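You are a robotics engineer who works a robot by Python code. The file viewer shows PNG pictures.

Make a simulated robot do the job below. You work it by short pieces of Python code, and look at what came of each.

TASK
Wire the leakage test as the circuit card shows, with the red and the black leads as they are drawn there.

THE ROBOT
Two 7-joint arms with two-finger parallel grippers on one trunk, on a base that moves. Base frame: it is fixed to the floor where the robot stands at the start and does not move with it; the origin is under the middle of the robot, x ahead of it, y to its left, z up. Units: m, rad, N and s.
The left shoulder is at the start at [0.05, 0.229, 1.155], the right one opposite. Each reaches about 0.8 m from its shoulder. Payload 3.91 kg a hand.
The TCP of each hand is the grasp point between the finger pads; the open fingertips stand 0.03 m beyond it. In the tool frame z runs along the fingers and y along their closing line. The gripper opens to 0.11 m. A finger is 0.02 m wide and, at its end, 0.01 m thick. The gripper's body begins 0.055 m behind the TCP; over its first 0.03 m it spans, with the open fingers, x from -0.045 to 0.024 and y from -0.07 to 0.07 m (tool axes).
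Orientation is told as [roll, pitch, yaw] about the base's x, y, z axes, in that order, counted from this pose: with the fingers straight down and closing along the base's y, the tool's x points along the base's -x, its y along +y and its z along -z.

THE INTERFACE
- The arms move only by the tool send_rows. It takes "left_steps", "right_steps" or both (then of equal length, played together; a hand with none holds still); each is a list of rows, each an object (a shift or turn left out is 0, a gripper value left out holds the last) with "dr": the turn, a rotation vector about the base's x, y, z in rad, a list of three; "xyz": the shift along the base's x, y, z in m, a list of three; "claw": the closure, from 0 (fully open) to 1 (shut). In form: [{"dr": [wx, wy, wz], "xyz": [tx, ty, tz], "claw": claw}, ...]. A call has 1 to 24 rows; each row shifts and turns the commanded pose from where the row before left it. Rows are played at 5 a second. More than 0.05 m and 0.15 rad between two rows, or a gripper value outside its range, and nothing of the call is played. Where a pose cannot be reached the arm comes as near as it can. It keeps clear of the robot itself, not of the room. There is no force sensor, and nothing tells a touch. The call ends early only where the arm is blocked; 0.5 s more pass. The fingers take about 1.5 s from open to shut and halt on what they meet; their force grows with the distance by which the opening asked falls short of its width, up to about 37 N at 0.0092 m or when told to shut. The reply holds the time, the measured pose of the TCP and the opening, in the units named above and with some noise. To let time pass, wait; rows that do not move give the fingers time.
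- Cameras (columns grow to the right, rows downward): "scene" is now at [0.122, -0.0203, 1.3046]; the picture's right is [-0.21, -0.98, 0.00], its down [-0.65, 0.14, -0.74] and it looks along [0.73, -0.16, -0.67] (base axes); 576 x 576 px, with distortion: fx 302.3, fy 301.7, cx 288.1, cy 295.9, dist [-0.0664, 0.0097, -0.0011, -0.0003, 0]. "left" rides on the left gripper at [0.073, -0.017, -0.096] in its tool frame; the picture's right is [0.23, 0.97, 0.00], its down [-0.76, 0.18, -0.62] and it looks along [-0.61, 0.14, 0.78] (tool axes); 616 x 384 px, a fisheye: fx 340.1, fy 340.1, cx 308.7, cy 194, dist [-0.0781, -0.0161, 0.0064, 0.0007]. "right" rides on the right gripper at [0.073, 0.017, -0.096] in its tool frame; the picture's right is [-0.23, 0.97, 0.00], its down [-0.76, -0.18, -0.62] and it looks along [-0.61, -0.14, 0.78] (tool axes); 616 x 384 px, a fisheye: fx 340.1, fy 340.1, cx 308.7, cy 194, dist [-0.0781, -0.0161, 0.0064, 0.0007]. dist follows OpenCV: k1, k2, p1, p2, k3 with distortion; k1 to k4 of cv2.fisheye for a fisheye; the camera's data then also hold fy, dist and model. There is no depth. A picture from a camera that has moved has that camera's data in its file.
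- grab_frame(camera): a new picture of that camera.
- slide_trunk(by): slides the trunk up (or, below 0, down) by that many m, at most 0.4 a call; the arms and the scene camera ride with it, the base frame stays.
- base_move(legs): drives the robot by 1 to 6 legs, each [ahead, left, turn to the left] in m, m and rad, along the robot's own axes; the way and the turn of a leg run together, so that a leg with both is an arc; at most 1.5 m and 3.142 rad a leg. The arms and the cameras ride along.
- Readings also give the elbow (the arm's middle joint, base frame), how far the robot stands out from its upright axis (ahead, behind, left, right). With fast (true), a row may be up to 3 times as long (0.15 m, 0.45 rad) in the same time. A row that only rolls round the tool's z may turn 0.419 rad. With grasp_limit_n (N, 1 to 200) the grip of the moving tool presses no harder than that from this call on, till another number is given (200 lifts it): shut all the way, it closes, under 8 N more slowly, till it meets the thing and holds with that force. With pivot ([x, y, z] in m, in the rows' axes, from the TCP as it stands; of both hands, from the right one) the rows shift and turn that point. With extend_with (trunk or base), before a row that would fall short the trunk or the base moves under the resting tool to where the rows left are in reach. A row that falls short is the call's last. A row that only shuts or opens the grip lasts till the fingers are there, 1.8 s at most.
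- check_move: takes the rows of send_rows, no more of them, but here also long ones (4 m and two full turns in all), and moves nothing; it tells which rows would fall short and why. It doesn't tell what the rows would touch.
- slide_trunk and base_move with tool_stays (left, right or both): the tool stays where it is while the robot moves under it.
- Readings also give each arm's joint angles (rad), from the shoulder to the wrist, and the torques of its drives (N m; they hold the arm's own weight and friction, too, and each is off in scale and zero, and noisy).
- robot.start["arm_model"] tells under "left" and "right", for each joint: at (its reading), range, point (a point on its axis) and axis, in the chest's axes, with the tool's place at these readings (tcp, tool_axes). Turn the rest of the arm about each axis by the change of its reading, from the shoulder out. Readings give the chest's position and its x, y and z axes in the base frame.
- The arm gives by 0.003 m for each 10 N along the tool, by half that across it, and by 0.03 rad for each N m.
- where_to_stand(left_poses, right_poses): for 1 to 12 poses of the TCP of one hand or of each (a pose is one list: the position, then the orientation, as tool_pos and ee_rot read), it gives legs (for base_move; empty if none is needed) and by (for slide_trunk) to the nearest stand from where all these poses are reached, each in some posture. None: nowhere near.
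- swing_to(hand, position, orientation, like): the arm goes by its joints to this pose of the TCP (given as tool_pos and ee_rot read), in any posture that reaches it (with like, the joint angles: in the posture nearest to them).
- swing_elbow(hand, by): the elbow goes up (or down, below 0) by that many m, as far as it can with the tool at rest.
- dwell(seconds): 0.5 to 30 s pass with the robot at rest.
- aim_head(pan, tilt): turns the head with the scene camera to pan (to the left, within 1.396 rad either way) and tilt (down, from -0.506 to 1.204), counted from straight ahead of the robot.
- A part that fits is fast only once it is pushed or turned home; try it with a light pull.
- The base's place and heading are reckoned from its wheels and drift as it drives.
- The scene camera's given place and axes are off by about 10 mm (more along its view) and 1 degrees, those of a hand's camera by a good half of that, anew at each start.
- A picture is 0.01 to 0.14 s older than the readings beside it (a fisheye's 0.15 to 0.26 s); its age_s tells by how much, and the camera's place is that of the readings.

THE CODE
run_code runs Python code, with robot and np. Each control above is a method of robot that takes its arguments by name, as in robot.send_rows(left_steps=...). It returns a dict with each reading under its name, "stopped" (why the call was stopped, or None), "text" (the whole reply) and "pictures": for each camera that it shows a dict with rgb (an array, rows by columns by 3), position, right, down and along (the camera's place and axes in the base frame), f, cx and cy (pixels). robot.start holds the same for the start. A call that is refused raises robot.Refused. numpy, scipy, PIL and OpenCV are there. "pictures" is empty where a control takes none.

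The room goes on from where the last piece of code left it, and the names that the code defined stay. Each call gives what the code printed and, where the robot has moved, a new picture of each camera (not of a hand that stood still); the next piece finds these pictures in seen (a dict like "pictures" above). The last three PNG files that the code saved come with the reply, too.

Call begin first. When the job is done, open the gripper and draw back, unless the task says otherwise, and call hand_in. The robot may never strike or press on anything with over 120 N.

Request:
begin()

```text
The code runs in /workdir/runs/start0.
time_s: 0.0
left_tool_pos: [0.4804, 0.0255, 1.0629]
left_ee_rot: [0.001, -0.001, 0.001]
left_width: 0.1099
left_joint angles: [1.798, 0.272, -1.574, 1.435, -1.361, 1.656, -1.967]
left_joint torques: [13.75, 0.58, 5.88, -1.23, 0.0, 0.07, -0.07]
left_elbow: [0.3457, 0.2896, 1.2237]
right_tool_pos: [0.3473, -0.3334, 1.0426]
right_ee_rot: [-0.001, 0.0, 0.0]
right_width: 0.1101
right_joint angles: [-0.265, 2.033, 0.325, 2.157, 1.963, -1.353, 0.679]
right_joint torques: [7.52, 7.45, 4.82, -1.44, 0.23, -0.04, -0.1]
right_elbow: [0.1065, -0.506, 1.2887]
trunk travel left (down, up): [-0.375, 0.128]
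robot x, y, heading: [-0.0008, -0.0024, 0.003]
stands out: [0.525, 0.295, 0.351, 0.578]
chest position: [0.0001, -0.0, 1.1548]
chest axes: [[1.0, 0.0, 0.0], [0.0, 1.0, 0.0], [0.0, 0.0, 1.0]]
head pan, tilt: [-0.216, 0.733]
at 0 s; pictures: scene, right, left
```

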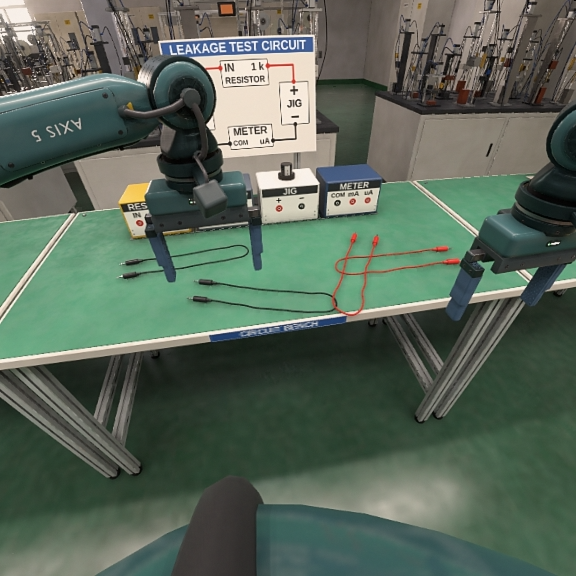

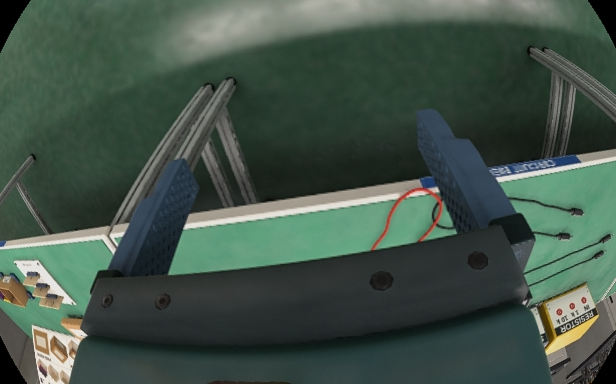

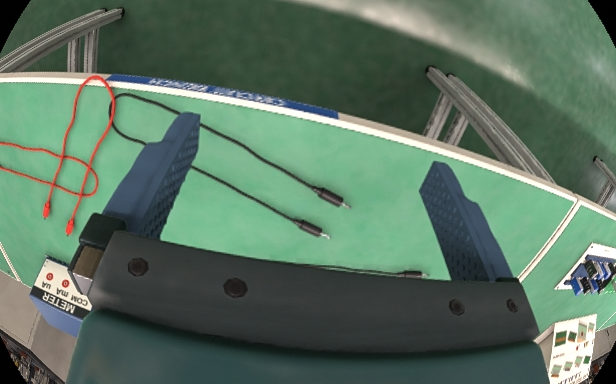

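```python
import cv2, json
from PIL import Image
print(robot.start.keys())
print(robot.start['arm_model'])
for k,v in robot.start['pictures'].items():
    print(k,{a:(b if a!='rgb' else b.shape) for a,b in v.items()})
def save(img,name,scale=1,crop=None):
    a=img['rgb'] if isinstance(img,dict) else img
    if crop: a=a[crop[1]:crop[3],crop[0]:crop[2]]
    a=cv2.resize(a,None,fx=scale,fy=scale,interpolation=cv2.INTER_CUBIC)
    Image.fromarray(a).save(name)
save(robot.start['pictures']['scene'],'s.png',3,(100,20,480,350))
print([m for m in dir(robot) if not m.startswith('_')])
```

```text
dict_keys(['stopped', 'text', 'time_s', 'left_tool_pos', 'left_ee_rot', 'left_width', 'left_joint angles', 'left_joint torques', 'left_elbow', 'right_tool_pos', 'right_ee_rot', 'right_width', 'right_joint angles', 'right_joint torques', 'right_elbow', 'trunk travel left (down, up)', 'robot x, y, heading', 'stands out', 'chest position', 'chest axes', 'head pan, tilt', 'pictures', 'arm_model'])
{'left': {'at': [1.79717, 0.27157, -1.57411, 1.43536, -1.36223, 1.65632, -1.96768], 'range': [[-1.15192, 2.96706], [-0.40143, 2.56563], [-2.56563, 2.56563], [0.03491, 2.51327], [-2.86234, 2.86234], [-2.00713, 2.00713], [-3.00197, 3.00197]], 'point': [[0.05, 0.1646, 0.0], [0.05, 0.229, 0.0], [0.1373, 0.2539, 0.0201], [0.3463, 0.2929, 0.0682], [0.4013, 0.2126, 0.0805], [0.4801, 0.0253, 0.098], [0.4801, 0.0253, 0.043]], 'axis': [[0.0, -1.0, 0.0], [-0.2245, 0.0, 0.9745], [-0.9388, -0.2682, -0.2163], [0.2236, 0.0032, -0.9747], [-0.3865, 0.9183, -0.0857], [0.9217, 0.3879, 0.0003], [-0.0004, 0.0001, 1.0]], 'slides': [False, False, False, False, False, False, False], 'tcp': [0.4802, 0.0253, -0.092], 'tool_axes': [[-1.0, -0.0015, -0.0004], [-0.0015, 1.0, -0.0001], [0.0004, -0.0001, -1.0]]}, 'right': {'at':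 [-0.26494, 2.03418, 0.32428, 2.15758, 1.96402, -1.35246, 0.67806], 'range': [[-1.15192, 2.96706], [-0.40143, 2.56563], [-2.56563, 2.56563], [0.03491, 2.51327], [-2.86234, 2.86234], [-2.00713, 2.00713], [-3.00197, 3.00197]], 'point': [[0.05, -0.1646, 0.0], [0.05, -0.229, 0.0], [0.0609, -0.3122, 0.0401], [0.1061, -0.5035, 0.1343], [0.1919, -0.4578, 0.1209], [0.3467, -0.3326, 0.0768], [0.3467, -0.3326, 0.0218]], 'axis': [[0.0, -1.0, 0.0], [-0.9651, 0.0, 0.2619], [0.1171, -0.8946, 0.4313], [-0.0854, 0.4237, 0.9018], [0.7591, 0.6139, -0.2165], [0.6289, -0.7775, 0.0], [0.0, 0.0, -1.0]], 'slides': [False, False, False, False, False, False, False], 'tcp': [0.3467, -0.3326, -0.1132], 'tool_axes': [[-1.0, -0.002, 0.0], [-0.002, 1.0, 0.0], [0.0, 0.0, -1.0]]}}
scene {'position': array([ 0.122 , -0.0203,  1.3046]), 'right': array([-0.214 , -0.9768,  0.    ]), 'down': array([-0.6533,  0.1431, -0.7435]), 'along': array([ 0.7263, -0.1591, -0.6688]), 'f': 302.3, 'cx': 288.1, 'cy': 295.9, 'fy': 301.7, 'dist': array([-0.0664,  0.0097, -0.0011, -0.0003,  0.    ]), 'model': 'radial', 'age_s': 0.033, 'rgb': (576, 576, 3)}
right {'position': array([ 0.2732, -0.3163,  1.1374]), 'right': array([ 2.255e-01,  9.743e-01, -6.000e-04]), 'down': array([ 0.7619, -0.1759,  0.6235]), 'along': array([ 0.6073, -0.141 , -0.7819]), 'f': 340.1, 'cx': 308.7, 'cy': 194.0, 'fy': 340.1, 'dist': array([-0.0781, -0.0161,  0.0064,  0.0007]), 'model': 'fisheye', 'age_s': 0.185, 'rgb': (384, 616, 3)}
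left {'position': array([0.4072, 0.0062, 1.1592]), 'right': array([-2.292e-01,  9.734e-01,  3.000e-04]), 'down': array([0.7611, 0.1791, 0.6234]), 'along': array([ 0.6068,  0.1431, -0.782 ]), 'f': 340.1, 'cx': 308.7, 'cy': 194.0, 'fy': 340.1, 'dist': array([-0.0781, -0.0161,  0.0064,  0.0007]), 'model': 'fisheye', 'age_s': 0.173, 'rgb': (384, 616, 3)}
['Refused', 'start']
at 0 s; pictures: s.png
```

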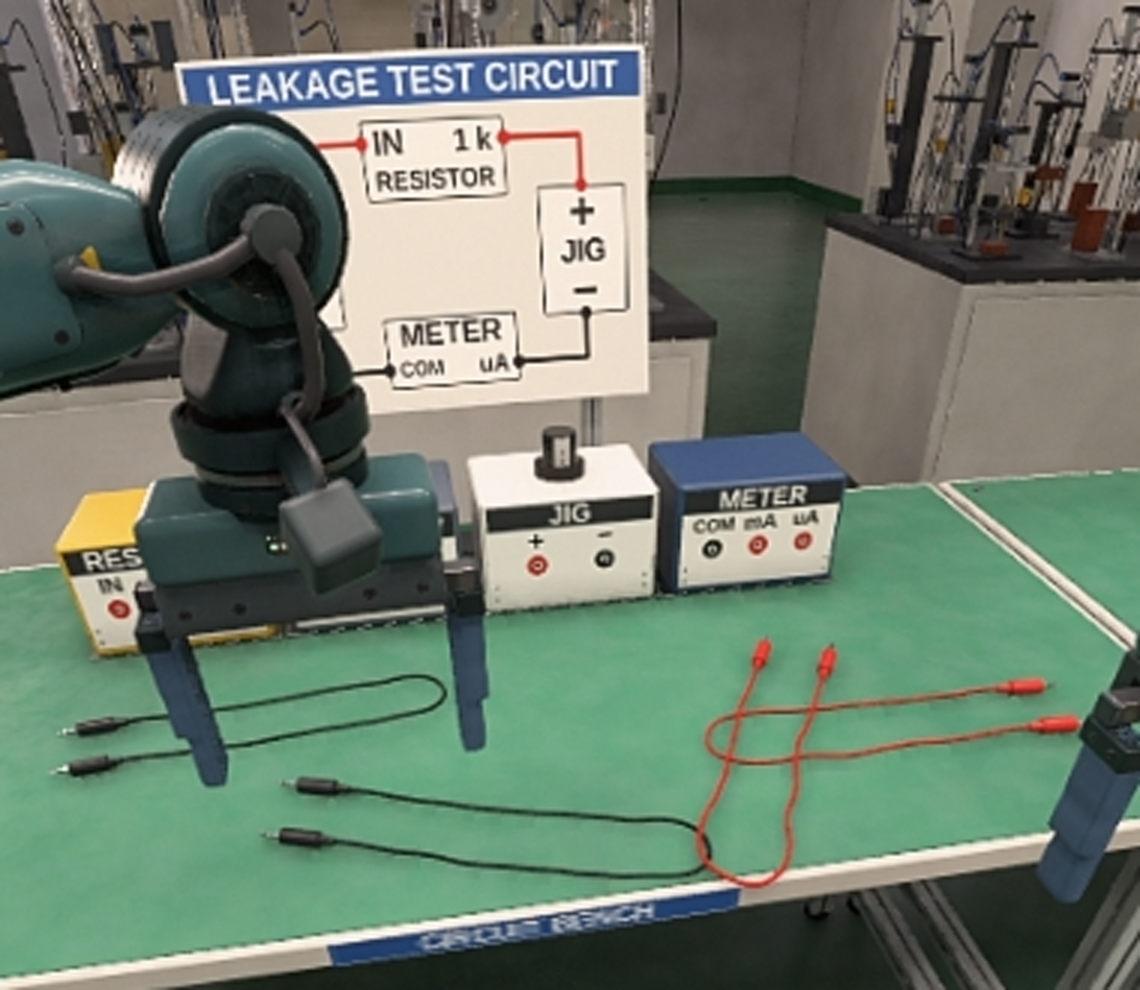

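```python
from scipy.spatial.transform import Rotation as Rot
import time
R0=np.array([[-1,0,0],[0,1,0],[0,0,-1.]])
def Rof(e): return Rot.from_euler('xyz',e).as_matrix()@R0
def eof(R): return Rot.from_matrix(R@R0.T).as_euler('xyz')
S={'r':robot.start}
def upd(r):
    S['r']=r
    if r.get('stopped'): print('STOPPED:',r['stopped'])
    return r
def pose(h):
    r=S['r']; return np.array(r[h+'_tool_pos']),Rof(r[h+'_ee_rot'])
def st():
    r=S['r']
    for h in('left','right'): print(h,r[h+'_tool_pos'],r[h+'_ee_rot'],r[h+'_width'],'q',r[h+'_joint angles'])
    print('t',r['time_s'],'base',r['robot x, y, heading'],'chest',r['chest position'])
def mkrows(d,w,step=0.04,astep=0.12,claw=None,n=None):
    d=np.array(d,float);w=np.array(w,float)
    if n is None: n=max(1,int(np.ceil(max(np.linalg.norm(d)/step,np.linalg.norm(w)/astep))))
    rows=[{'xyz':(d/n).tolist(),'dr':(w/n).tolist()} for i in range(n)]
    if claw is not None:
        for r in rows: r['claw']=claw
    return rows
def send(h,rows,**kw):
    for i in range(0,len(rows),24):
        r=upd(robot.send_rows(**{h+'_steps':rows[i:i+24]},**kw))
        if r.get('stopped'): break
    return r
def rel(h,d=(0,0,0),w=(0,0,0),step=0.04,astep=0.12,claw=None,**kw):
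    return send(h,mkrows(d,w,step,astep,claw),**kw)
r=rel('left',(-0.1,0.33,0.05))
print(r['text']); print(r['pictures'].keys())
```

```text
time_s: 2.3
left_tool_pos: [0.3788, 0.3537, 1.1123]
left_ee_rot: [-0.001, -0.003, -0.001]
left_width: 0.1099
left_joint angles: [1.888, 1.274, -1.447, 1.923, -1.323, 1.932, -2.44]
left_joint torques: [7.94, -2.68, 5.16, -1.63, -0.14, 0.14, 0.0]
left_elbow: [0.1511, 0.5202, 1.1897]
right_tool_pos: [0.3473, -0.3335, 1.0425]
right_ee_rot: [-0.001, 0.0, 0.0]
right_width: 0.1101
right_joint angles: [-0.264, 2.035, 0.325, 2.157, 1.965, -1.354, 0.677]
right_joint torques: [7.18, 7.93, 4.79, -1.31, 0.2, -0.04, -0.08]
right_elbow: [0.1065, -0.506, 1.2887]
left joints allow a turn about the tool's z of: [0.524, -5.411]
trunk travel left (down, up): [-0.375, 0.128]
robot x, y, heading: [-0.0008, -0.0024, 0.003]
stands out: [0.427, 0.295, 0.583, 0.578]
chest position: [-0.0002, -0.0004, 1.1539]
chest axes: [[1.0, -0.0001, -0.0001], [0.0001, 1.0, 0.0001], [0.0001, -0.0001, 1.0]]
head pan, tilt: [-0.216, 0.733]
dict_keys([])
at 2 s; pictures: scene, left
```

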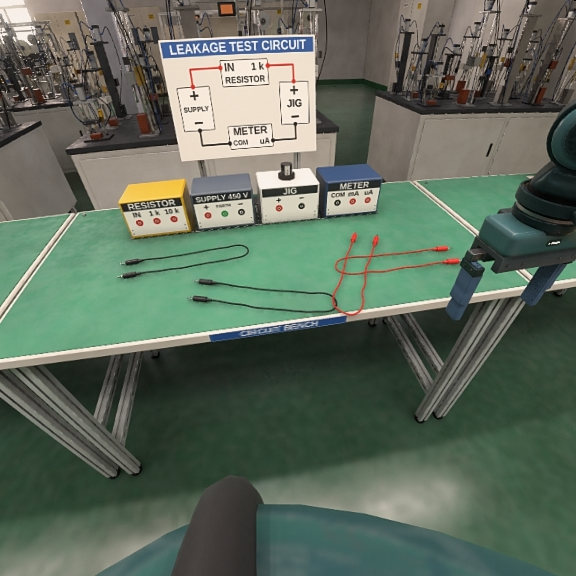

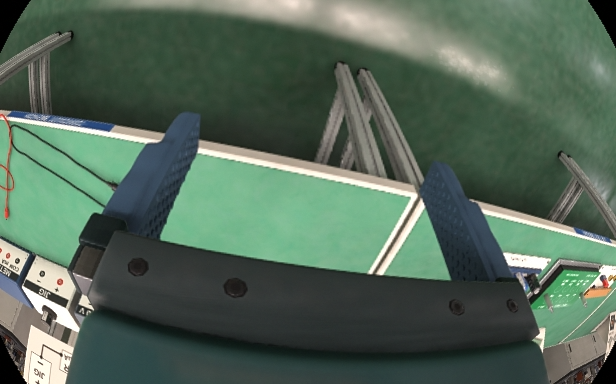

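```python
P0=seen['scene']; L1=seen['left']
save(P0,'a.png',5,(150,25,330,170))
save(P0,'b.png',4,(110,150,390,250))
save(P0,'c.png',3,(100,210,480,350))
```

```text
at 2 s; pictures: a.png, b.png, c.png
```

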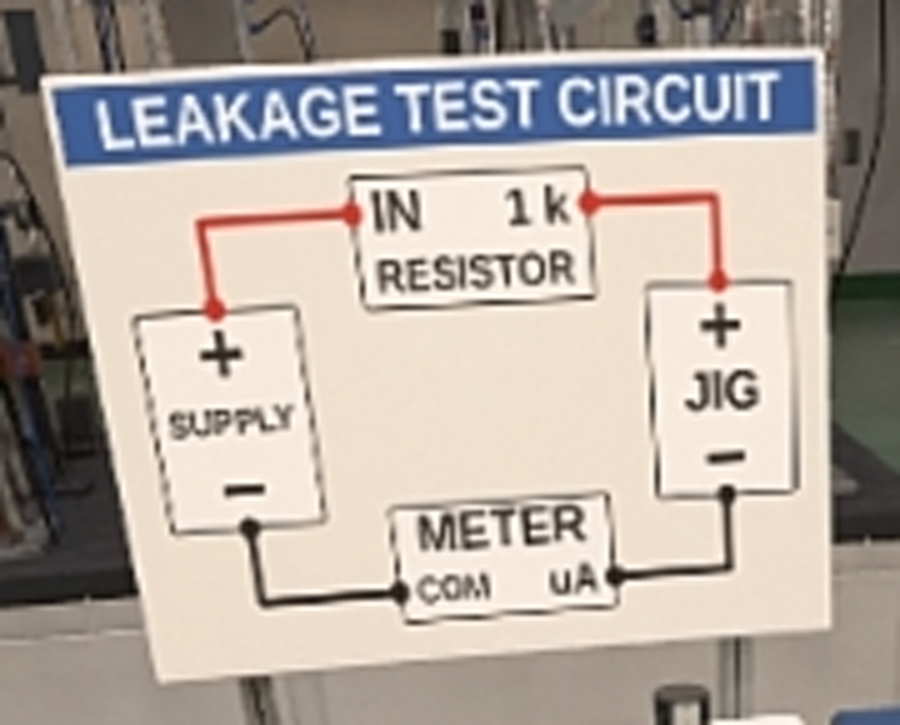

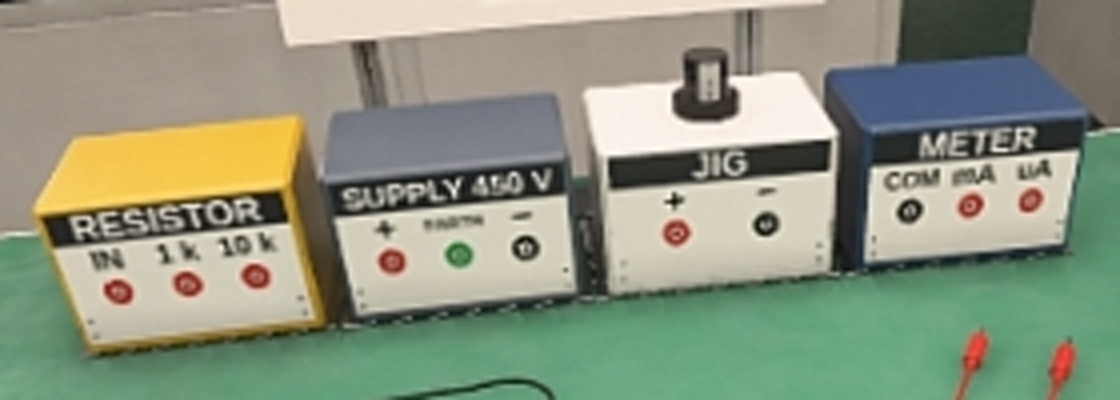

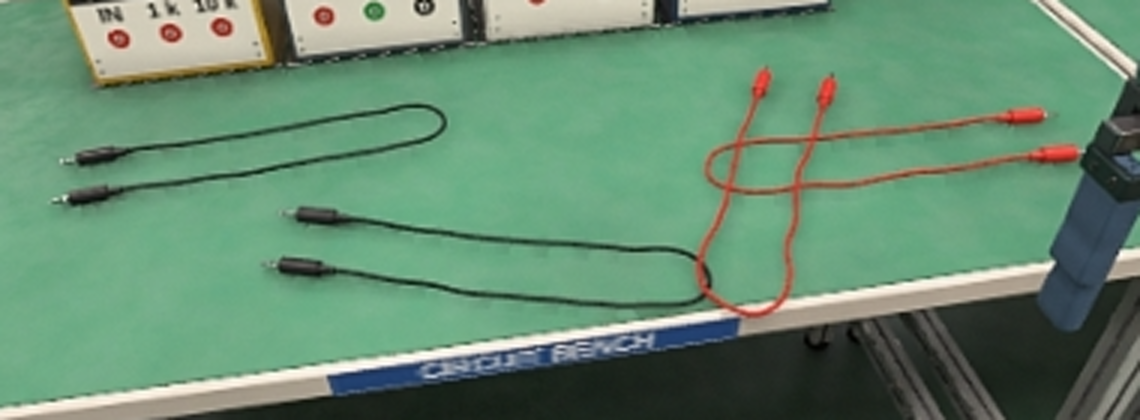

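```python
def Kof(p): return np.array([[p['f'],0,p['cx']],[0,p['fy'],p['cy']],[0,0,1.]])
def CR(p): return np.array([p['right'],p['down'],p['along']],float).T
def rayc(p,uv):
    uv=np.array(uv,float).reshape(-1,1,2)
    if p['model']=='fisheye': n=cv2.fisheye.undistortPoints(uv,Kof(p),np.array(p['dist'],float))
    else: n=cv2.undistortPoints(uv,Kof(p),np.array(p['dist'],float))
    n=n.reshape(-1,2); d=np.c_[n,np.ones(len(n))]
    return d/np.linalg.norm(d,axis=1)[:,None]
def ray(p,uv):
    d=rayc(p,uv)@CR(p).T
    return d[0] if len(d)==1 else d
def projc(p,c):
    c=np.array(c,float).reshape(-1,3)
    if p['model']=='fisheye':
        r=np.hypot(c[:,0],c[:,1]); th=np.arctan2(r,c[:,2]); k=p['dist']
        td=th*(1+k[0]*th**2+k[1]*th**4+k[2]*th**6+k[3]*th**8)
        s=td/np.maximum(r,1e-12)
        return np.c_[p['f']*c[:,0]*s+p['cx'],p['fy']*c[:,1]*s+p['cy']]
    return cv2.projectPoints(c,np.zeros(3),np.zeros(3),Kof(p),np.array(p['dist'],float))[0].reshape(-1,2)
def proj(p,X):
    X=np.array(X,float); o=projc(p,(X.reshape(-1,3)-p['position'])@CR(p))
    return o[0] if X.ndim==1 else o
def tri(obs):
    A=np.zeros((3,3));b=np.zeros(3)
    for p,uv in obs:
        d=ray(p,uv);M=np.eye(3)-np.outer(d,d);A+=M;b+=M@p['position']
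    X=np.linalg.solve(A,b)
    return X,[np.round(proj(p,X)-uv,1) for p,uv in obs]
def onz(p,uv,z):
    d=ray(p,uv); return p['position']+d*(z-p['position'][2])/d[2]
np.set_printoptions(precision=4,suppress=True,linewidth=160)
L0=robot.start['pictures']['left'];Rr0=robot.start['pictures']['right']
print(tri([(P0,(200,299)),(L0,(329,197)),(Rr0,(577,212))]))
print(tri([(P0,(205,281.7)),(L0,(310,228)),(Rr0,(564,236))]))
print(tri([(P0,(354,238)),(L0,(47,210))]))
print(tri([(P0,(375.5,241)),(L0,(70.5,226))]))
print(tri([(P0,(367.6,200.4)),(L0,(50,277))]))
print(tri([(P0,(352.6,201.6)),(L0,(66,283))]))
print(tri([(P0,(139.6,223)),(Rr0,(583,300))]))
```

```text
(array([0.6622, 0.0798, 0.8305]), [array([-4.5,  2.6]), array([-9.8, -1.1]), array([1.1, 2.1])])
(array([0.7229, 0.0687, 0.829 ]), [array([-4.6,  3.3]), array([-9.9, -0.3]), array([1. , 2.4])])
(array([ 0.7582, -0.3366,  0.8797]), [array([-0.7,  3. ]), array([-2.2,  4.1])])
(array([ 1.4063, -0.7869,  0.4066]), [array([-1.5,  3.8]), array([-2.7,  3.9])])
(array([ 1.1886, -0.5863,  0.7731]), [array([0.1, 1.6]), array([-0.3,  1.9])])
(array([ 1.2041, -0.5283,  0.7642]), [array([0., 2.]), array([-0.5,  2.5])])
(array([0.9703, 0.2337, 0.8815]), [array([-0.1,  2.4]), array([-0.2,  2.7])])
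at 2 s; pictures: none, as the robot has not moved
```

```python
for uv in [(0,359),(100,348),(210,334),(346,317),(450,298),(133,239),(192,232),(255,225),(320,220),(378,213),(76,212),(412,181),(130,262),(128,275),(443,249),(452,262),(354,238),(375.5,241)]:
    print(uv,onz(P0,uv,0.825))
for uv in [(113,476),(135,473),(420,420),(440,418)]: print('leg',onz(P0,uv,0))
for h in('left','right'):
  for tilt in (0,0.35,0.5):
    try:
        r=robot.where_to_stand(**{h+'_poses':[[0.95,0.0,0.9,0,-tilt,0]]})
        print(h,tilt,r['text'])
    except Exception as e: print(e)
print(Rof([0,-0.5,0]))
```

```text
(0, 359) [0.579  0.4744 0.825 ]
(100, 348) [0.5684 0.2731 0.825 ]
(210, 334) [0.5604 0.0503 0.825 ]
(346, 317) [ 0.5465 -0.2441  0.825 ]
(450, 298) [ 0.5511 -0.5115  0.825 ]
(133, 239) [0.9989 0.2745 0.825 ]
(192, 232) [0.9992 0.0955 0.825 ]
(255, 225) [ 0.9989 -0.1035  0.825 ]
(320, 220) [ 0.9865 -0.318   0.825 ]
(378, 213) [ 0.9947 -0.5302  0.825 ]
(76, 212) [1.2484 0.5168 0.825 ]
(412, 181) [ 1.2431 -0.8054  0.825 ]
(130, 262) [0.8721 0.2623 0.825 ]
(128, 275) [0.8113 0.2573 0.825 ]
(443, 249) [ 0.7453 -0.6215  0.825 ]
(452, 262) [ 0.6816 -0.6078  0.825 ]
(354, 238) [ 0.8557 -0.3857  0.825 ]
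(375.5, 241) [ 0.8263 -0.4429  0.825 ]
leg [0.6355 0.581  0.    ]
leg [ 0.6313  0.4944 -0.    ]
leg [ 0.5923 -0.7314  0.    ]
leg [ 0.5787 -0.826   0.    ]
left 0 legs: [[0.375, -0.075, 0.0], [0.0, 0.0, -0.262]]
by: 0.0
left 0.35 legs: [[0.375, -0.075, 0.0]]
by: 0.0
left 0.5 legs: [[0.375, -0.075, 0.0]]
by: 0.0
right 0 legs: [[0.375, 0.075, 0.0], [0.0, 0.0, 0.262]]
by: 0.0
right 0.35 legs: [[0.375, 0.075, 0.0]]
by: 0.0
right 0.5 legs: [[0.375, 0.075, 0.0]]
by: 0.0
[[-0.8776  0.      0.4794]
 [ 0.      1.      0.    ]
 [-0.4794  0.     -0.8776]]
at 2 s; pictures: scene
```

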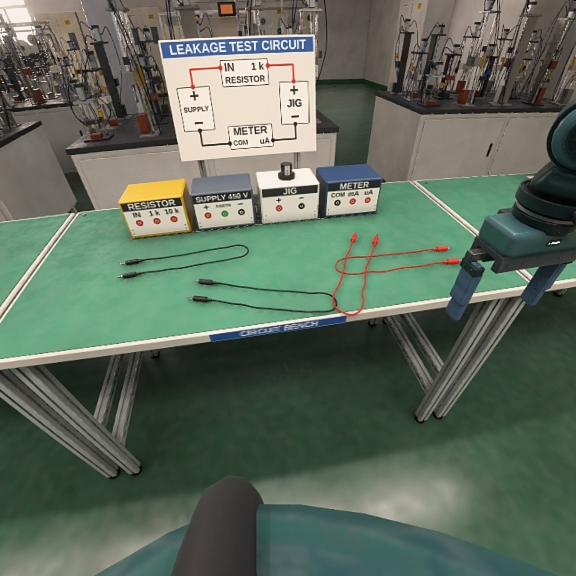

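```python
r=upd(robot.base_move(legs=[[0.25,-0.10,0]]))
r=upd(robot.aim_head(pan=0.0,tilt=0.75))
print(r['text'])
```

```text
time_s: 5.6
left_tool_pos: [0.6294, 0.2506, 1.1128]
left_ee_rot: [0.001, 0.001, -0.011]
left_width: 0.1099
left_joint angles: [1.927, 1.274, -1.496, 1.925, -1.319, 1.918, -2.442]
left_joint torques: [8.25, -2.88, 5.33, -1.46, -0.05, 0.05, -0.05]
left_elbow: [0.4036, 0.4201, 1.193]
right_tool_pos: [0.59, -0.4348, 1.0436]
right_ee_rot: [0.002, 0.001, -0.009]
right_width: 0.1101
right_joint angles: [-0.265, 2.033, 0.323, 2.159, 1.963, -1.351, 0.679]
right_joint torques: [7.44, 7.46, 4.82, -1.35, 0.23, -0.04, -0.11]
right_elbow: [0.3464, -0.6014, 1.2908]
trunk travel left (down, up): [-0.375, 0.128]
robot x, y, heading: [0.2462, -0.0945, -0.006]
stands out: [0.427, 0.295, 0.582, 0.578]
chest position: [0.2471, -0.0982, 1.1554]
chest axes: [[0.9999, -0.0113, 0.0], [0.0113, 0.9999, 0.0], [0.0, 0.0, 1.0]]
head pan, tilt: [-0.002, 0.75]
at 6 s; pictures: scene, right, left
```

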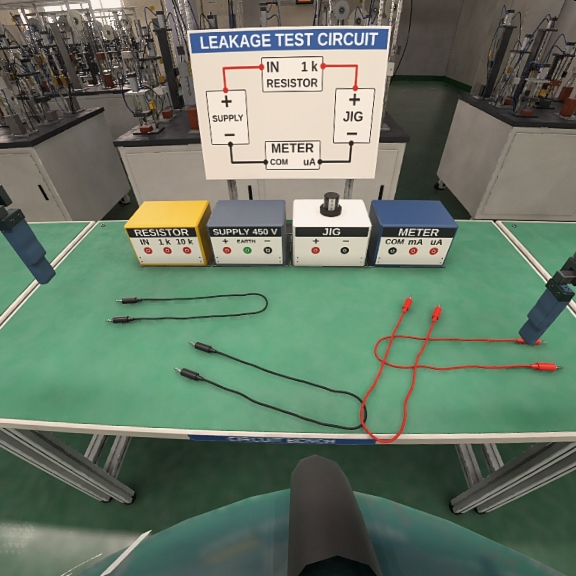

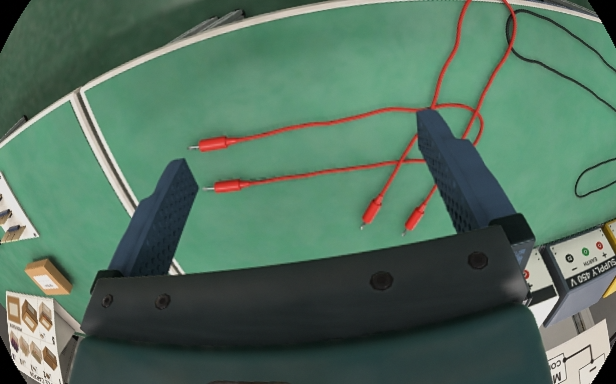

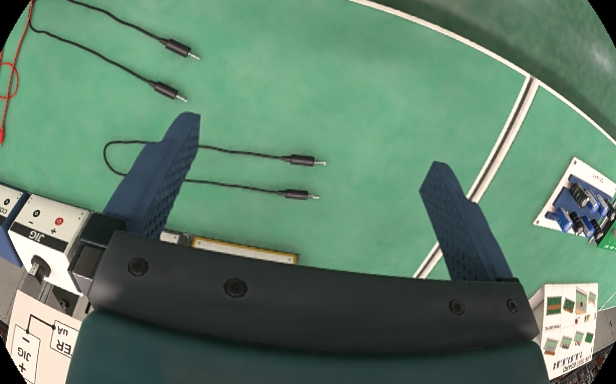

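```python
def ori(yaw=0,tilt=0,roll=0): return Rot.from_euler('xyz',[roll,-tilt,yaw]).as_matrix()@R0
def look(cam):
    r=robot.grab_frame(camera=cam)
    p=dict(r['pictures'][cam]); p['cam']=cam
    if 'left_tool_pos' in r: S['r']=r
    if cam!='scene': p['tp'],p['tR']=pose(cam)
    return p
def goto(h,pos=None,R=None,step=0.04,astep=0.12,claw=None,**kw):
    p,Rc=pose(h)
    d=np.zeros(3) if pos is None else np.array(pos)-p
    w=np.zeros(3) if R is None else Rot.from_matrix(R@Rc.T).as_rotvec()
    return rel(h,d,w,step,astep,claw,**kw)
def chk(h,pos,R):
    p,Rc=pose(h)
    rows=mkrows(np.array(pos)-p,Rot.from_matrix(R@Rc.T).as_rotvec(),n=12)
    return robot.check_move(**{h+'_steps':rows})['text']
r=robot.grab_frame(camera='right'); print(r['text'], r.keys())
print(chk('right',(0.82,-0.35,1.0),ori(0,0.45)))
goto('right',(0.82,-0.35,1.0),ori(0,0.45)); st()
```

```text
taken dict_keys(['stopped', 'text', 'taken', 'pictures'])
every row is in reach
left [0.6292, 0.2506, 1.113] [0.001, 0.001, -0.011] 0.1099 q [1.929, 1.272, -1.496, 1.923, -1.318, 1.922, -2.442]
right [0.8195, -0.3515, 0.9982] [-0.003, -0.447, 0.004] 0.1101 q [-0.958, 2.499, 0.709, 1.644, 1.688, -0.801, 0.88]
t 7.6 base [0.2462, -0.0945, -0.006] chest [0.246, -0.0986, 1.154]
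at 8 s; pictures: scene, right
```

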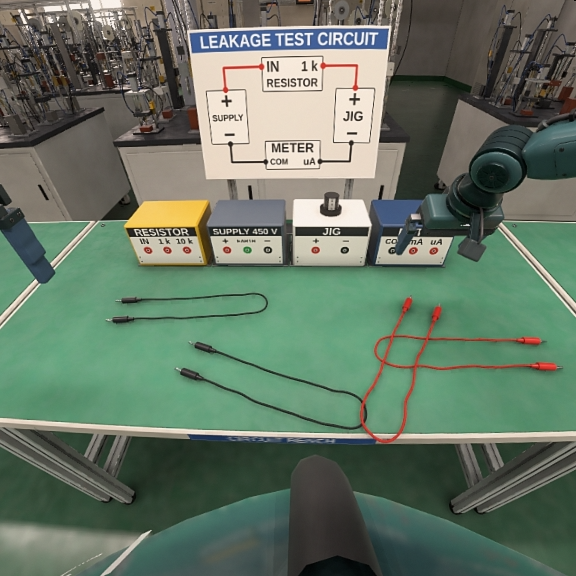

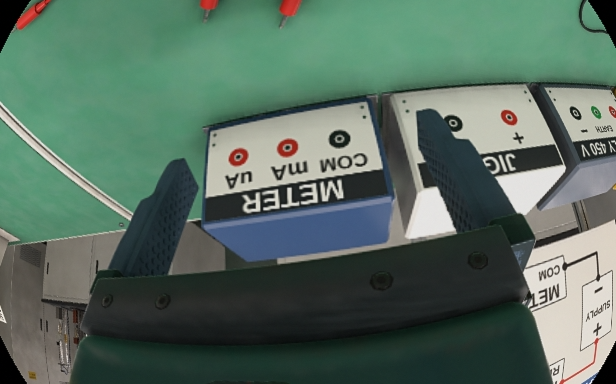

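```python
def snap(h):
    upd(robot.dwell(seconds=0.5)); return look(h)
VR=[snap('right')]
for pos,o in [((0.80,-0.22,0.98),ori(0.3,0.5)),((0.80,-0.12,0.96),ori(0.0,0.5)),((0.86,-0.15,0.96),ori(0.5,0.45)),((0.85,-0.30,0.95),ori(-0.3,0.5,0.0)),((0.76,-0.38,0.98),ori(0.2,0.2,0.15)),((0.88,-0.42,0.95),ori(0.0,0.45,-0.15))]:
    t=chk('right',pos,o); 
    if 'every row' not in t: print(pos,t); continue
    goto('right',pos,o); VR.append(snap('right'))
    print(pose('right')[0],S['r']['right_ee_rot'])
def sheet(ims,name,cols=2,scale=1):
    a=[i['rgb'] if isinstance(i,dict) else i for i in ims]
    while len(a)%cols: a.append(np.zeros_like(a[0]))
    save(np.vstack([np.hstack(a[i:i+cols]) for i in range(0,len(a),cols)]),name,scale)
sheet(VR[1:],'a.png')
save(VR[-1],'b.png',3,(150,60,450,260))
```

```text
(0.8, -0.22, 0.98) right hand would fall short: row 11, 12 (row 11: joint 1, 2 at its end (1 is at the shoulder); short by 0.012 m and 0.017 rad; another posture of the arm reaches the last pose; with extend_with the robot looks for a place from which the rows are in reach)
(0.8, -0.12, 0.96) right hand would fall short: row 5, 6, 7, 8, 9, 10, 11, 12 (row 5: joint 1, 2 at its end (1 is at the shoulder); short by 0.018 m and 0.0 rad; another posture of the arm reaches the last pose; with extend_with the robot looks for a place from which the rows are in reach)
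(0.86, -0.15, 0.96) right hand would fall short: row 5, 6, 7, 8, 9, 10, 11, 12 (row 5: joint 1, 2 at its end (1 is at the shoulder); short by 0.015 m and 0.035 rad; another posture of the arm reaches the last pose; with extend_with the robot looks for a place from which the rows are in reach)
(0.85, -0.3, 0.95) right hand would fall short: row 8, 9, 10, 11, 12 (row 8: joint 1, 2 at its end (1 is at the shoulder); short by 0.005 m and 0.017 rad; another posture of the arm reaches the last pose; with extend_with the robot looks for a place from which the rows are in reach)
[ 0.7591 -0.3804  0.98  ] [0.15, -0.208, 0.201]
(0.88, -0.42, 0.95) right hand would fall short: row 12 (row 12: joint 1, 2 at its end (1 is at the shoulder); short by 0.005 m and 0.017 rad; another posture of the arm reaches the last pose; with extend_with the robot looks for a place from which the rows are in reach)
at 10 s; pictures: scene, right, a.png, b.png
```

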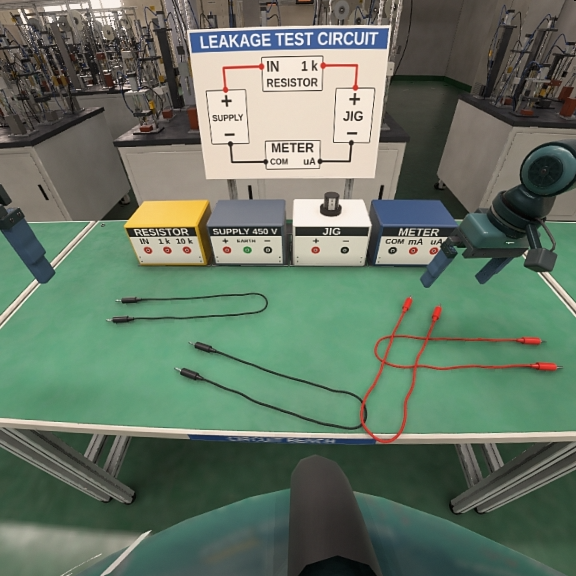

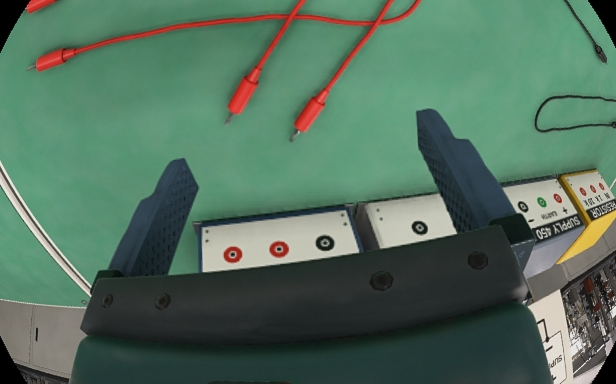

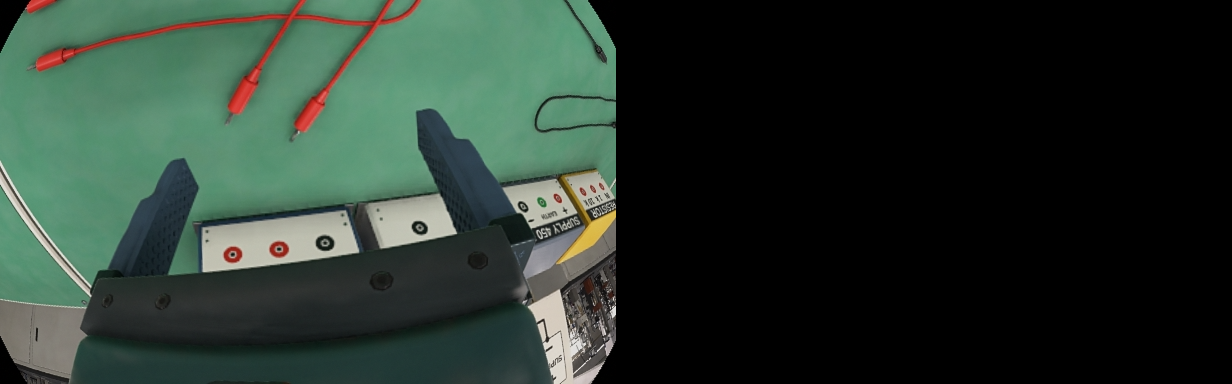

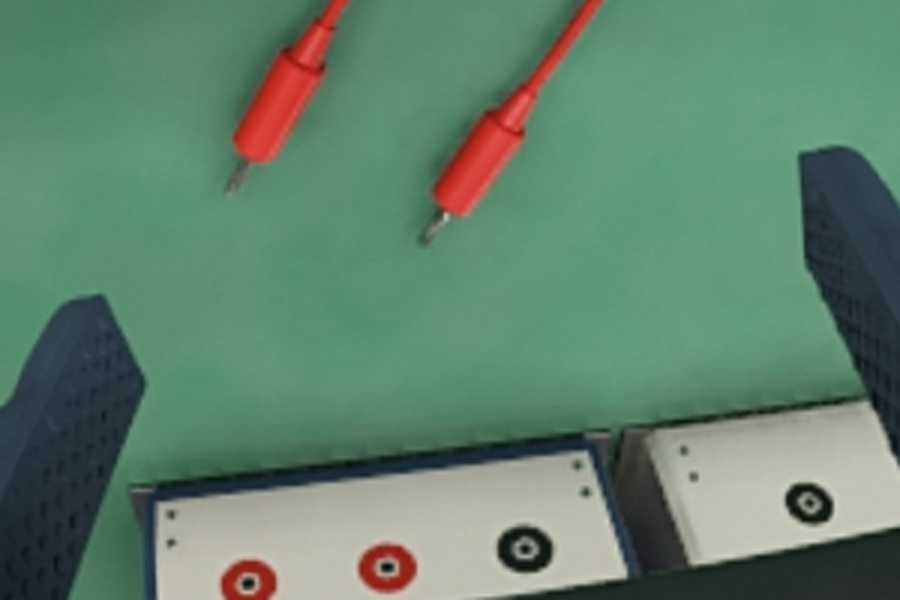

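```python
from scipy.optimize import least_squares
AM=robot.start['arm_model']
def fk(h,q,chest=None):
    m=AM[h]; R=np.eye(3); t=np.zeros(3); pts=[]
    for i in range(7):
        a=np.array(m['axis'][i]);a=a/np.linalg.norm(a);p=np.array(m['point'][i])
        pts.append(R@p+t)
        Ri=Rot.from_rotvec(a*(q[i]-m['at'][i])).as_matrix()
        t=R@(p-Ri@p)+t; R=R@Ri
    P=R@np.array(m['tcp'])+t; Rt=R@np.array(m['tool_axes']).T
    cp,cR=chest if chest else (np.array(S['r']['chest position']),np.array(S['r']['chest axes']).T)
    return cp+cR@P,cR@Rt,[cp+cR@x for x in pts]
for h in('left','right'):
    f=fk(h,S['r'][h+'_joint angles']); print(f[0],eof(f[1]),pose(h)[0],S['r'][h+'_ee_rot'],f[2][3],S['r'][h+'_elbow'])
def ik(h,pos,R,q0,w=0.003,chest=None):
    rg=np.array(AM[h]['range']); mid=rg.mean(1); hw=(rg[:,1]-rg[:,0])/2
    def f(q):
        P,Rt,_=fk(h,q,chest)
        return np.r_[P-pos,0.2*Rot.from_matrix(Rt@R.T).as_rotvec(),w*((q-mid)/hw)**3]
    s=least_squares(f,np.clip(q0,rg[:,0]+1e-3,rg[:,1]-1e-3),bounds=(rg[:,0],rg[:,1]),max_nfev=60)
    return s.x,np.linalg.norm(s.fun[:6]),np.min(np.minimum(s.x-rg[:,0],rg[:,1]-s.x))
rng=np.random.default_rng(0)
def iks(h,pos,R,n=14,chest=None):
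    rg=np.array(AM[h]['range']); out=[]
    for i in range(n):
        q,e,m=ik(h,np.array(pos),R,rng.uniform(rg[:,0],rg[:,1])*0.8,chest=chest)
        if e<2e-3 and not any(np.abs(q-o[0]).max()<0.2 for o in out): out.append((q,e,m))
    for q,e,m in sorted(out,key=lambda o:-o[2]): print(h,np.round(q,2),'marg %.2f'%m,'elbow',fk(h,q,chest)[2][3])
    return out
t0=time.time()
iks('right',(0.93,-0.25,0.88),ori(0,0.45)); print(time.time()-t0)
iks('right',(0.8,-0.1,0.86),ori(1.4,0.45));
```

```text
[0.6297 0.2511 1.1119] [ 0.0013 -0.0007 -0.0115] [0.6294 0.2506 1.1128] [0.001, 0.001, -0.011] [0.4049 0.4191 1.1941] [0.4054, 0.4182, 1.1945]
[ 0.7588 -0.3791  0.98  ] [ 0.1508 -0.2076  0.2006] [ 0.7591 -0.3804  0.98  ] [0.15, -0.208, 0.201] [ 0.478  -0.556   1.2568] [0.4786, -0.5584, 1.256]
right [ 1.27  0.27 -1.31  0.88  0.98 -1.15  0.63] marg 0.67 elbow [ 0.5851 -0.3958  1.0704]
right [ 1.1   0.18 -0.84  0.88  0.61 -1.3   0.48] marg 0.58 elbow [ 0.5734 -0.3715  1.0261]
right [ 1.45  0.28 -1.71  0.88 -1.85  1.   -2.43] marg 0.57 elbow [ 0.5935 -0.3985  1.1136]
right [ 1.75 -0.4   2.57  0.87 -2.26 -0.61 -0.25] marg 0.00 elbow [ 0.5829 -0.2202  1.1885]
right [ 1.75 -0.4   2.57  0.87  0.88  0.61  2.89] marg 0.00 elbow [ 0.5829 -0.2202  1.1885]
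1.8079833984375
right [ 1.19  0.27 -1.33  1.19  1.43 -1.17 -0.59] marg 0.68 elbow [ 0.5764 -0.3966  1.045 ]
right [ 1.15  0.26 -1.26  1.19 -1.77  1.21  2.54] marg 0.46 elbow [ 0.5732 -0.3939  1.0356]
right [ 1.29  0.29 -1.51  1.19 -1.57  1.07  2.56] marg 0.45 elbow [ 0.5841 -0.4006  1.0712]
at 10 s; pictures: none, as the robot has not moved
```

```python
goto('right',(0.66,-0.45,1.12),ori(0,0.3))
q,e,m=ik('right',np.array((0.70,-0.42,1.12)),ori(0,0.3),np.array([1.7,0.7,-1.6,1.6,1.3,-1.4,0.6])); print(q,e,m)
try:
    r=upd(robot.swing_to(hand='right',position=[0.70,-0.42,1.12],orientation=[0,-0.3,0],like=q.tolist())); print(r['text'])
except robot.Refused as ex: print(ex)
```

```text
[ 2.001   1.1486 -1.6108  1.8853  1.6486 -1.6267  0.7272] 2.3938520732941214e-05 0.3804476334894469
time_s: 16.2
left_tool_pos: [0.6293, 0.2507, 1.1129]
left_ee_rot: [0.001, 0.001, -0.011]
left_width: 0.1099
left_joint angles: [1.909, 1.276, -1.484, 1.929, -1.325, 1.918, -2.44]
left_joint torques: [8.45, -3.06, 5.41, -1.54, -0.06, 0.08, -0.07]
left_elbow: [0.4062, 0.4182, 1.1966]
right_tool_pos: [0.7006, -0.4209, 1.1191]
right_ee_rot: [0.005, -0.303, -0.001]
right_width: 0.1101
right_joint angles: [1.923, 1.154, -1.525, 1.892, 1.625, -1.648, 0.731]
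right_joint torques: [9.96, -3.11, 5.92, -0.42, -0.03, 0.16, -0.07]
right_elbow: [0.4262, -0.6039, 1.2112]
trunk travel left (down, up): [-0.375, 0.128]
robot x, y, heading: [0.2462, -0.0945, -0.006]
stands out: [0.483, 0.295, 0.583, 0.567]
chest position: [0.2473, -0.0985, 1.1572]
chest axes: [[0.9999, -0.0113, 0.0001], [0.0113, 0.9999, 0.0], [-0.0001, 0.0, 1.0]]
head pan, tilt: [-0.002, 0.75]
at 16 s; pictures: scene, right
```

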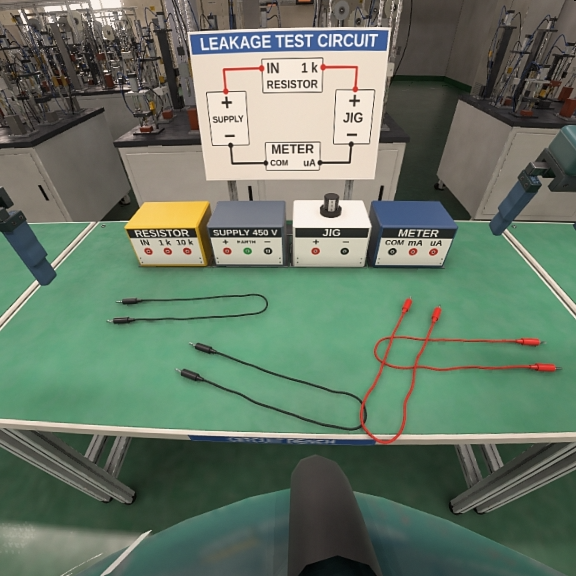

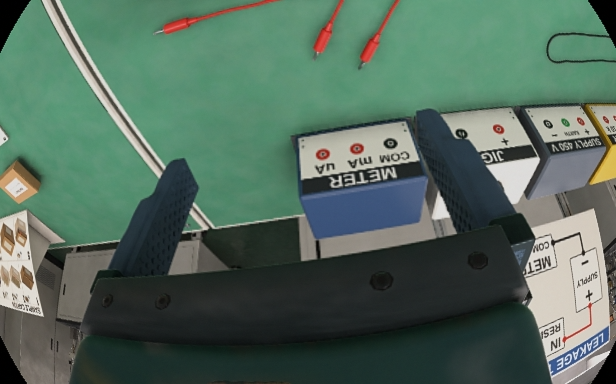

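```python
v=snap('right'); VR.append(v)
print(tri([(VR[0],(239,157)),(VR[1],(233,254)),(v,(323,155))]))
print(tri([(VR[0],(339,139)),(VR[1],(324,242.5)),(v,(390,144))]))
print(tri([(VR[0],(205,23)),(VR[1],(227,123)),(v,(315,58))]))
print(tri([(VR[0],(280,27)),(VR[1],(291,140)),(v,(360,68))]))
```

```text
(array([ 0.9792, -0.4424,  0.8634]), [array([ 0.9, -1.3]), array([-1.4,  2. ]), array([ 0.4, -0.6])])
(array([ 0.9835, -0.3416,  0.863 ]), [array([ 0.5, -1.5]), array([-1. ,  1.8]), array([ 0.3, -0.4])])
(array([ 0.8391, -0.4219,  0.8225]), [array([ 0.2, -3.3]), array([-0.6,  1.7]), array([0.1, 1. ])])
(array([ 0.8661, -0.3673,  0.8239]), [array([ 0.3, -1.4]), array([-0.4,  1.3]), array([-0.,  0.])])
at 17 s; pictures: scene
```

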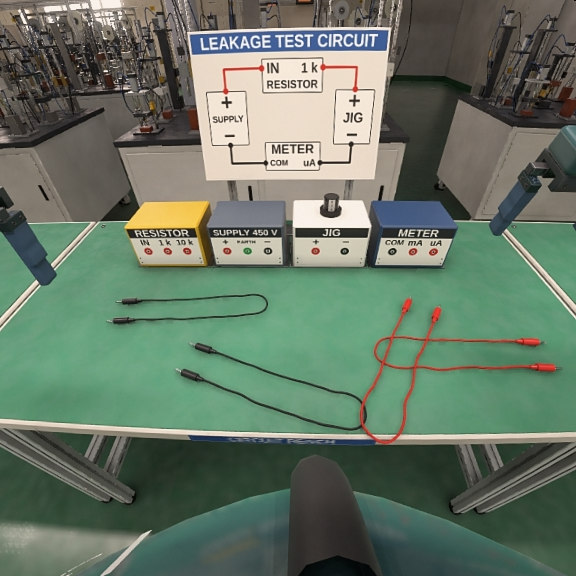

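```python
n0=len(VR)
for pos,o in [((0.88,-0.42,0.93),ori(0.0,0.45,0)),((0.90,-0.36,0.90),ori(0.0,0.45,0)),((0.85,-0.32,0.94),ori(-0.5,0.5,0.0)),((0.84,-0.30,0.95),ori(0.6,0.45,0.0)),((0.89,-0.20,0.92),ori(0.0,0.3,0.25)),((0.86,-0.14,0.94),ori(-0.3,0.5,-0.25)),((0.89,-0.05,0.91),ori(0.1,0.45,0)),((0.80,-0.1,0.98),ori(0.4,0.5,0))]:
    t=chk('right',pos,o); 
    if 'every row' not in t: print(pos,t); continue
    goto('right',pos,o); VR.append(snap('right'))
    print(pose('right')[0],S['r']['right_ee_rot'],S['r']['right_joint angles'])
sheet(VR[n0:],'a.png')
```

```text
[ 0.8783 -0.4181  0.9321] [-0.007, -0.446, 0.002] [1.525, 0.787, -1.677, 1.279, 1.342, -1.045, 0.56]
[ 0.9025 -0.3632  0.8988] [0.004, -0.455, -0.002] [1.456, 0.621, -1.672, 1.159, 1.288, -0.997, 0.634]
[ 0.8475 -0.3194  0.9392] [-0.002, -0.494, -0.5] [1.595, 0.59, -1.747, 1.471, 1.11, -1.335, 1.466]
[ 0.841  -0.299   0.9515] [0.004, -0.451, 0.6] [1.534, 0.742, -1.625, 1.464, 1.499, -1.042, 0.127]
[ 0.8902 -0.2015  0.9177] [0.245, -0.301, 0.006] [1.461, 0.344, -1.581, 1.023, 1.522, -1.091, 0.625]
[ 0.8596 -0.1377  0.9404] [-0.244, -0.498, -0.309] [1.592, -0.054, -1.841, 0.93, 1.21, -1.485, 1.403]
[ 0.8912 -0.0532  0.9084] [-0.01, -0.453, 0.097] [1.475, -0.15, -1.731, 0.7, 1.272, -1.091, 0.859]
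[ 0.8012 -0.1005  0.9814] [0.002, -0.498, 0.404] [1.63, 0.314, -1.696, 1.55, 1.237, -1.136, 0.922]
at 33 s; pictures: scene, right, a.png
```

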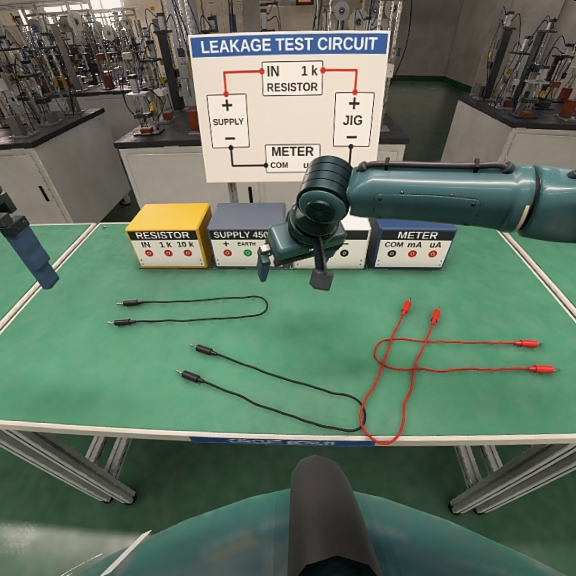

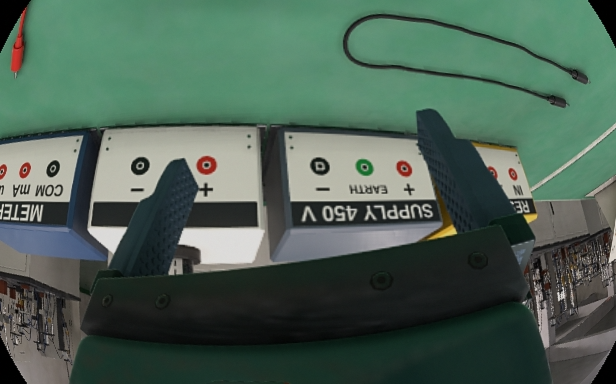

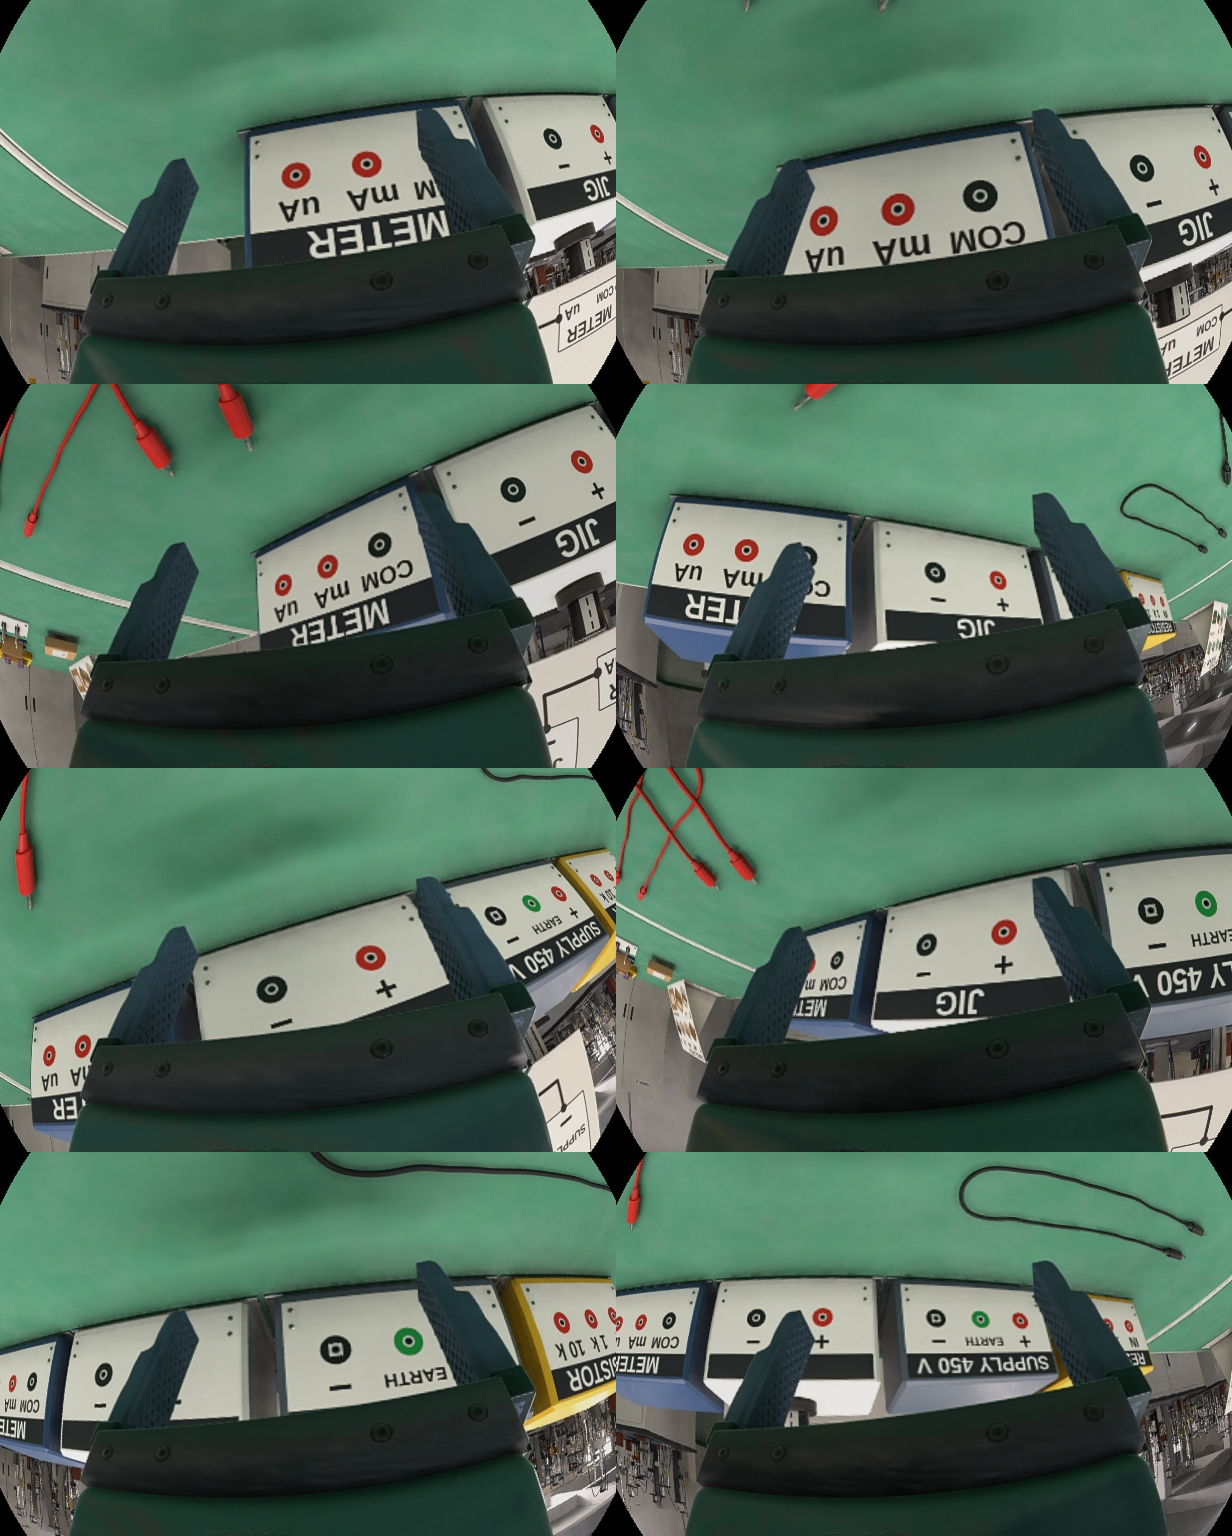

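```python
save(VR[-2],'a.png',8,(300,160,440,230))
save(VR[n0+1],'b.png',6,(180,170,400,250))
print(S['r']['text'])
```

```text
time_s: 33.3
left_tool_pos: [0.6294, 0.2506, 1.1128]
left_ee_rot: [0.001, 0.001, -0.011]
left_width: 0.1099
left_joint angles: [1.906, 1.283, -1.497, 1.937, -1.33, 1.902, -2.442]
left_joint torques: [8.09, -3.03, 5.01, -1.65, -0.09, 0.04, -0.04]
left_elbow: [0.4002, 0.4195, 1.1973]
right_tool_pos: [0.8012, -0.1005, 0.9814]
right_ee_rot: [0.002, -0.498, 0.404]
right_width: 0.1101
right_joint angles: [1.63, 0.314, -1.696, 1.55, 1.237, -1.136, 0.922]
right_joint torques: [15.26, -0.71, 6.28, 0.12, -0.08, 0.24, -0.11]
right_elbow: [0.5922, -0.4077, 1.1788]
trunk travel left (down, up): [-0.381, 0.122]
robot x, y, heading: [0.2462, -0.0945, -0.006]
stands out: [0.6, 0.295, 0.583, 0.367]
chest position: [0.2461, -0.0996, 1.1631]
chest axes: [[0.9999, -0.0113, 0.0], [0.0113, 0.9999, 0.0], [0.0, 0.0, 1.0]]
head pan, tilt: [-0.002, 0.75]
at 33 s; pictures: a.png, b.png
```

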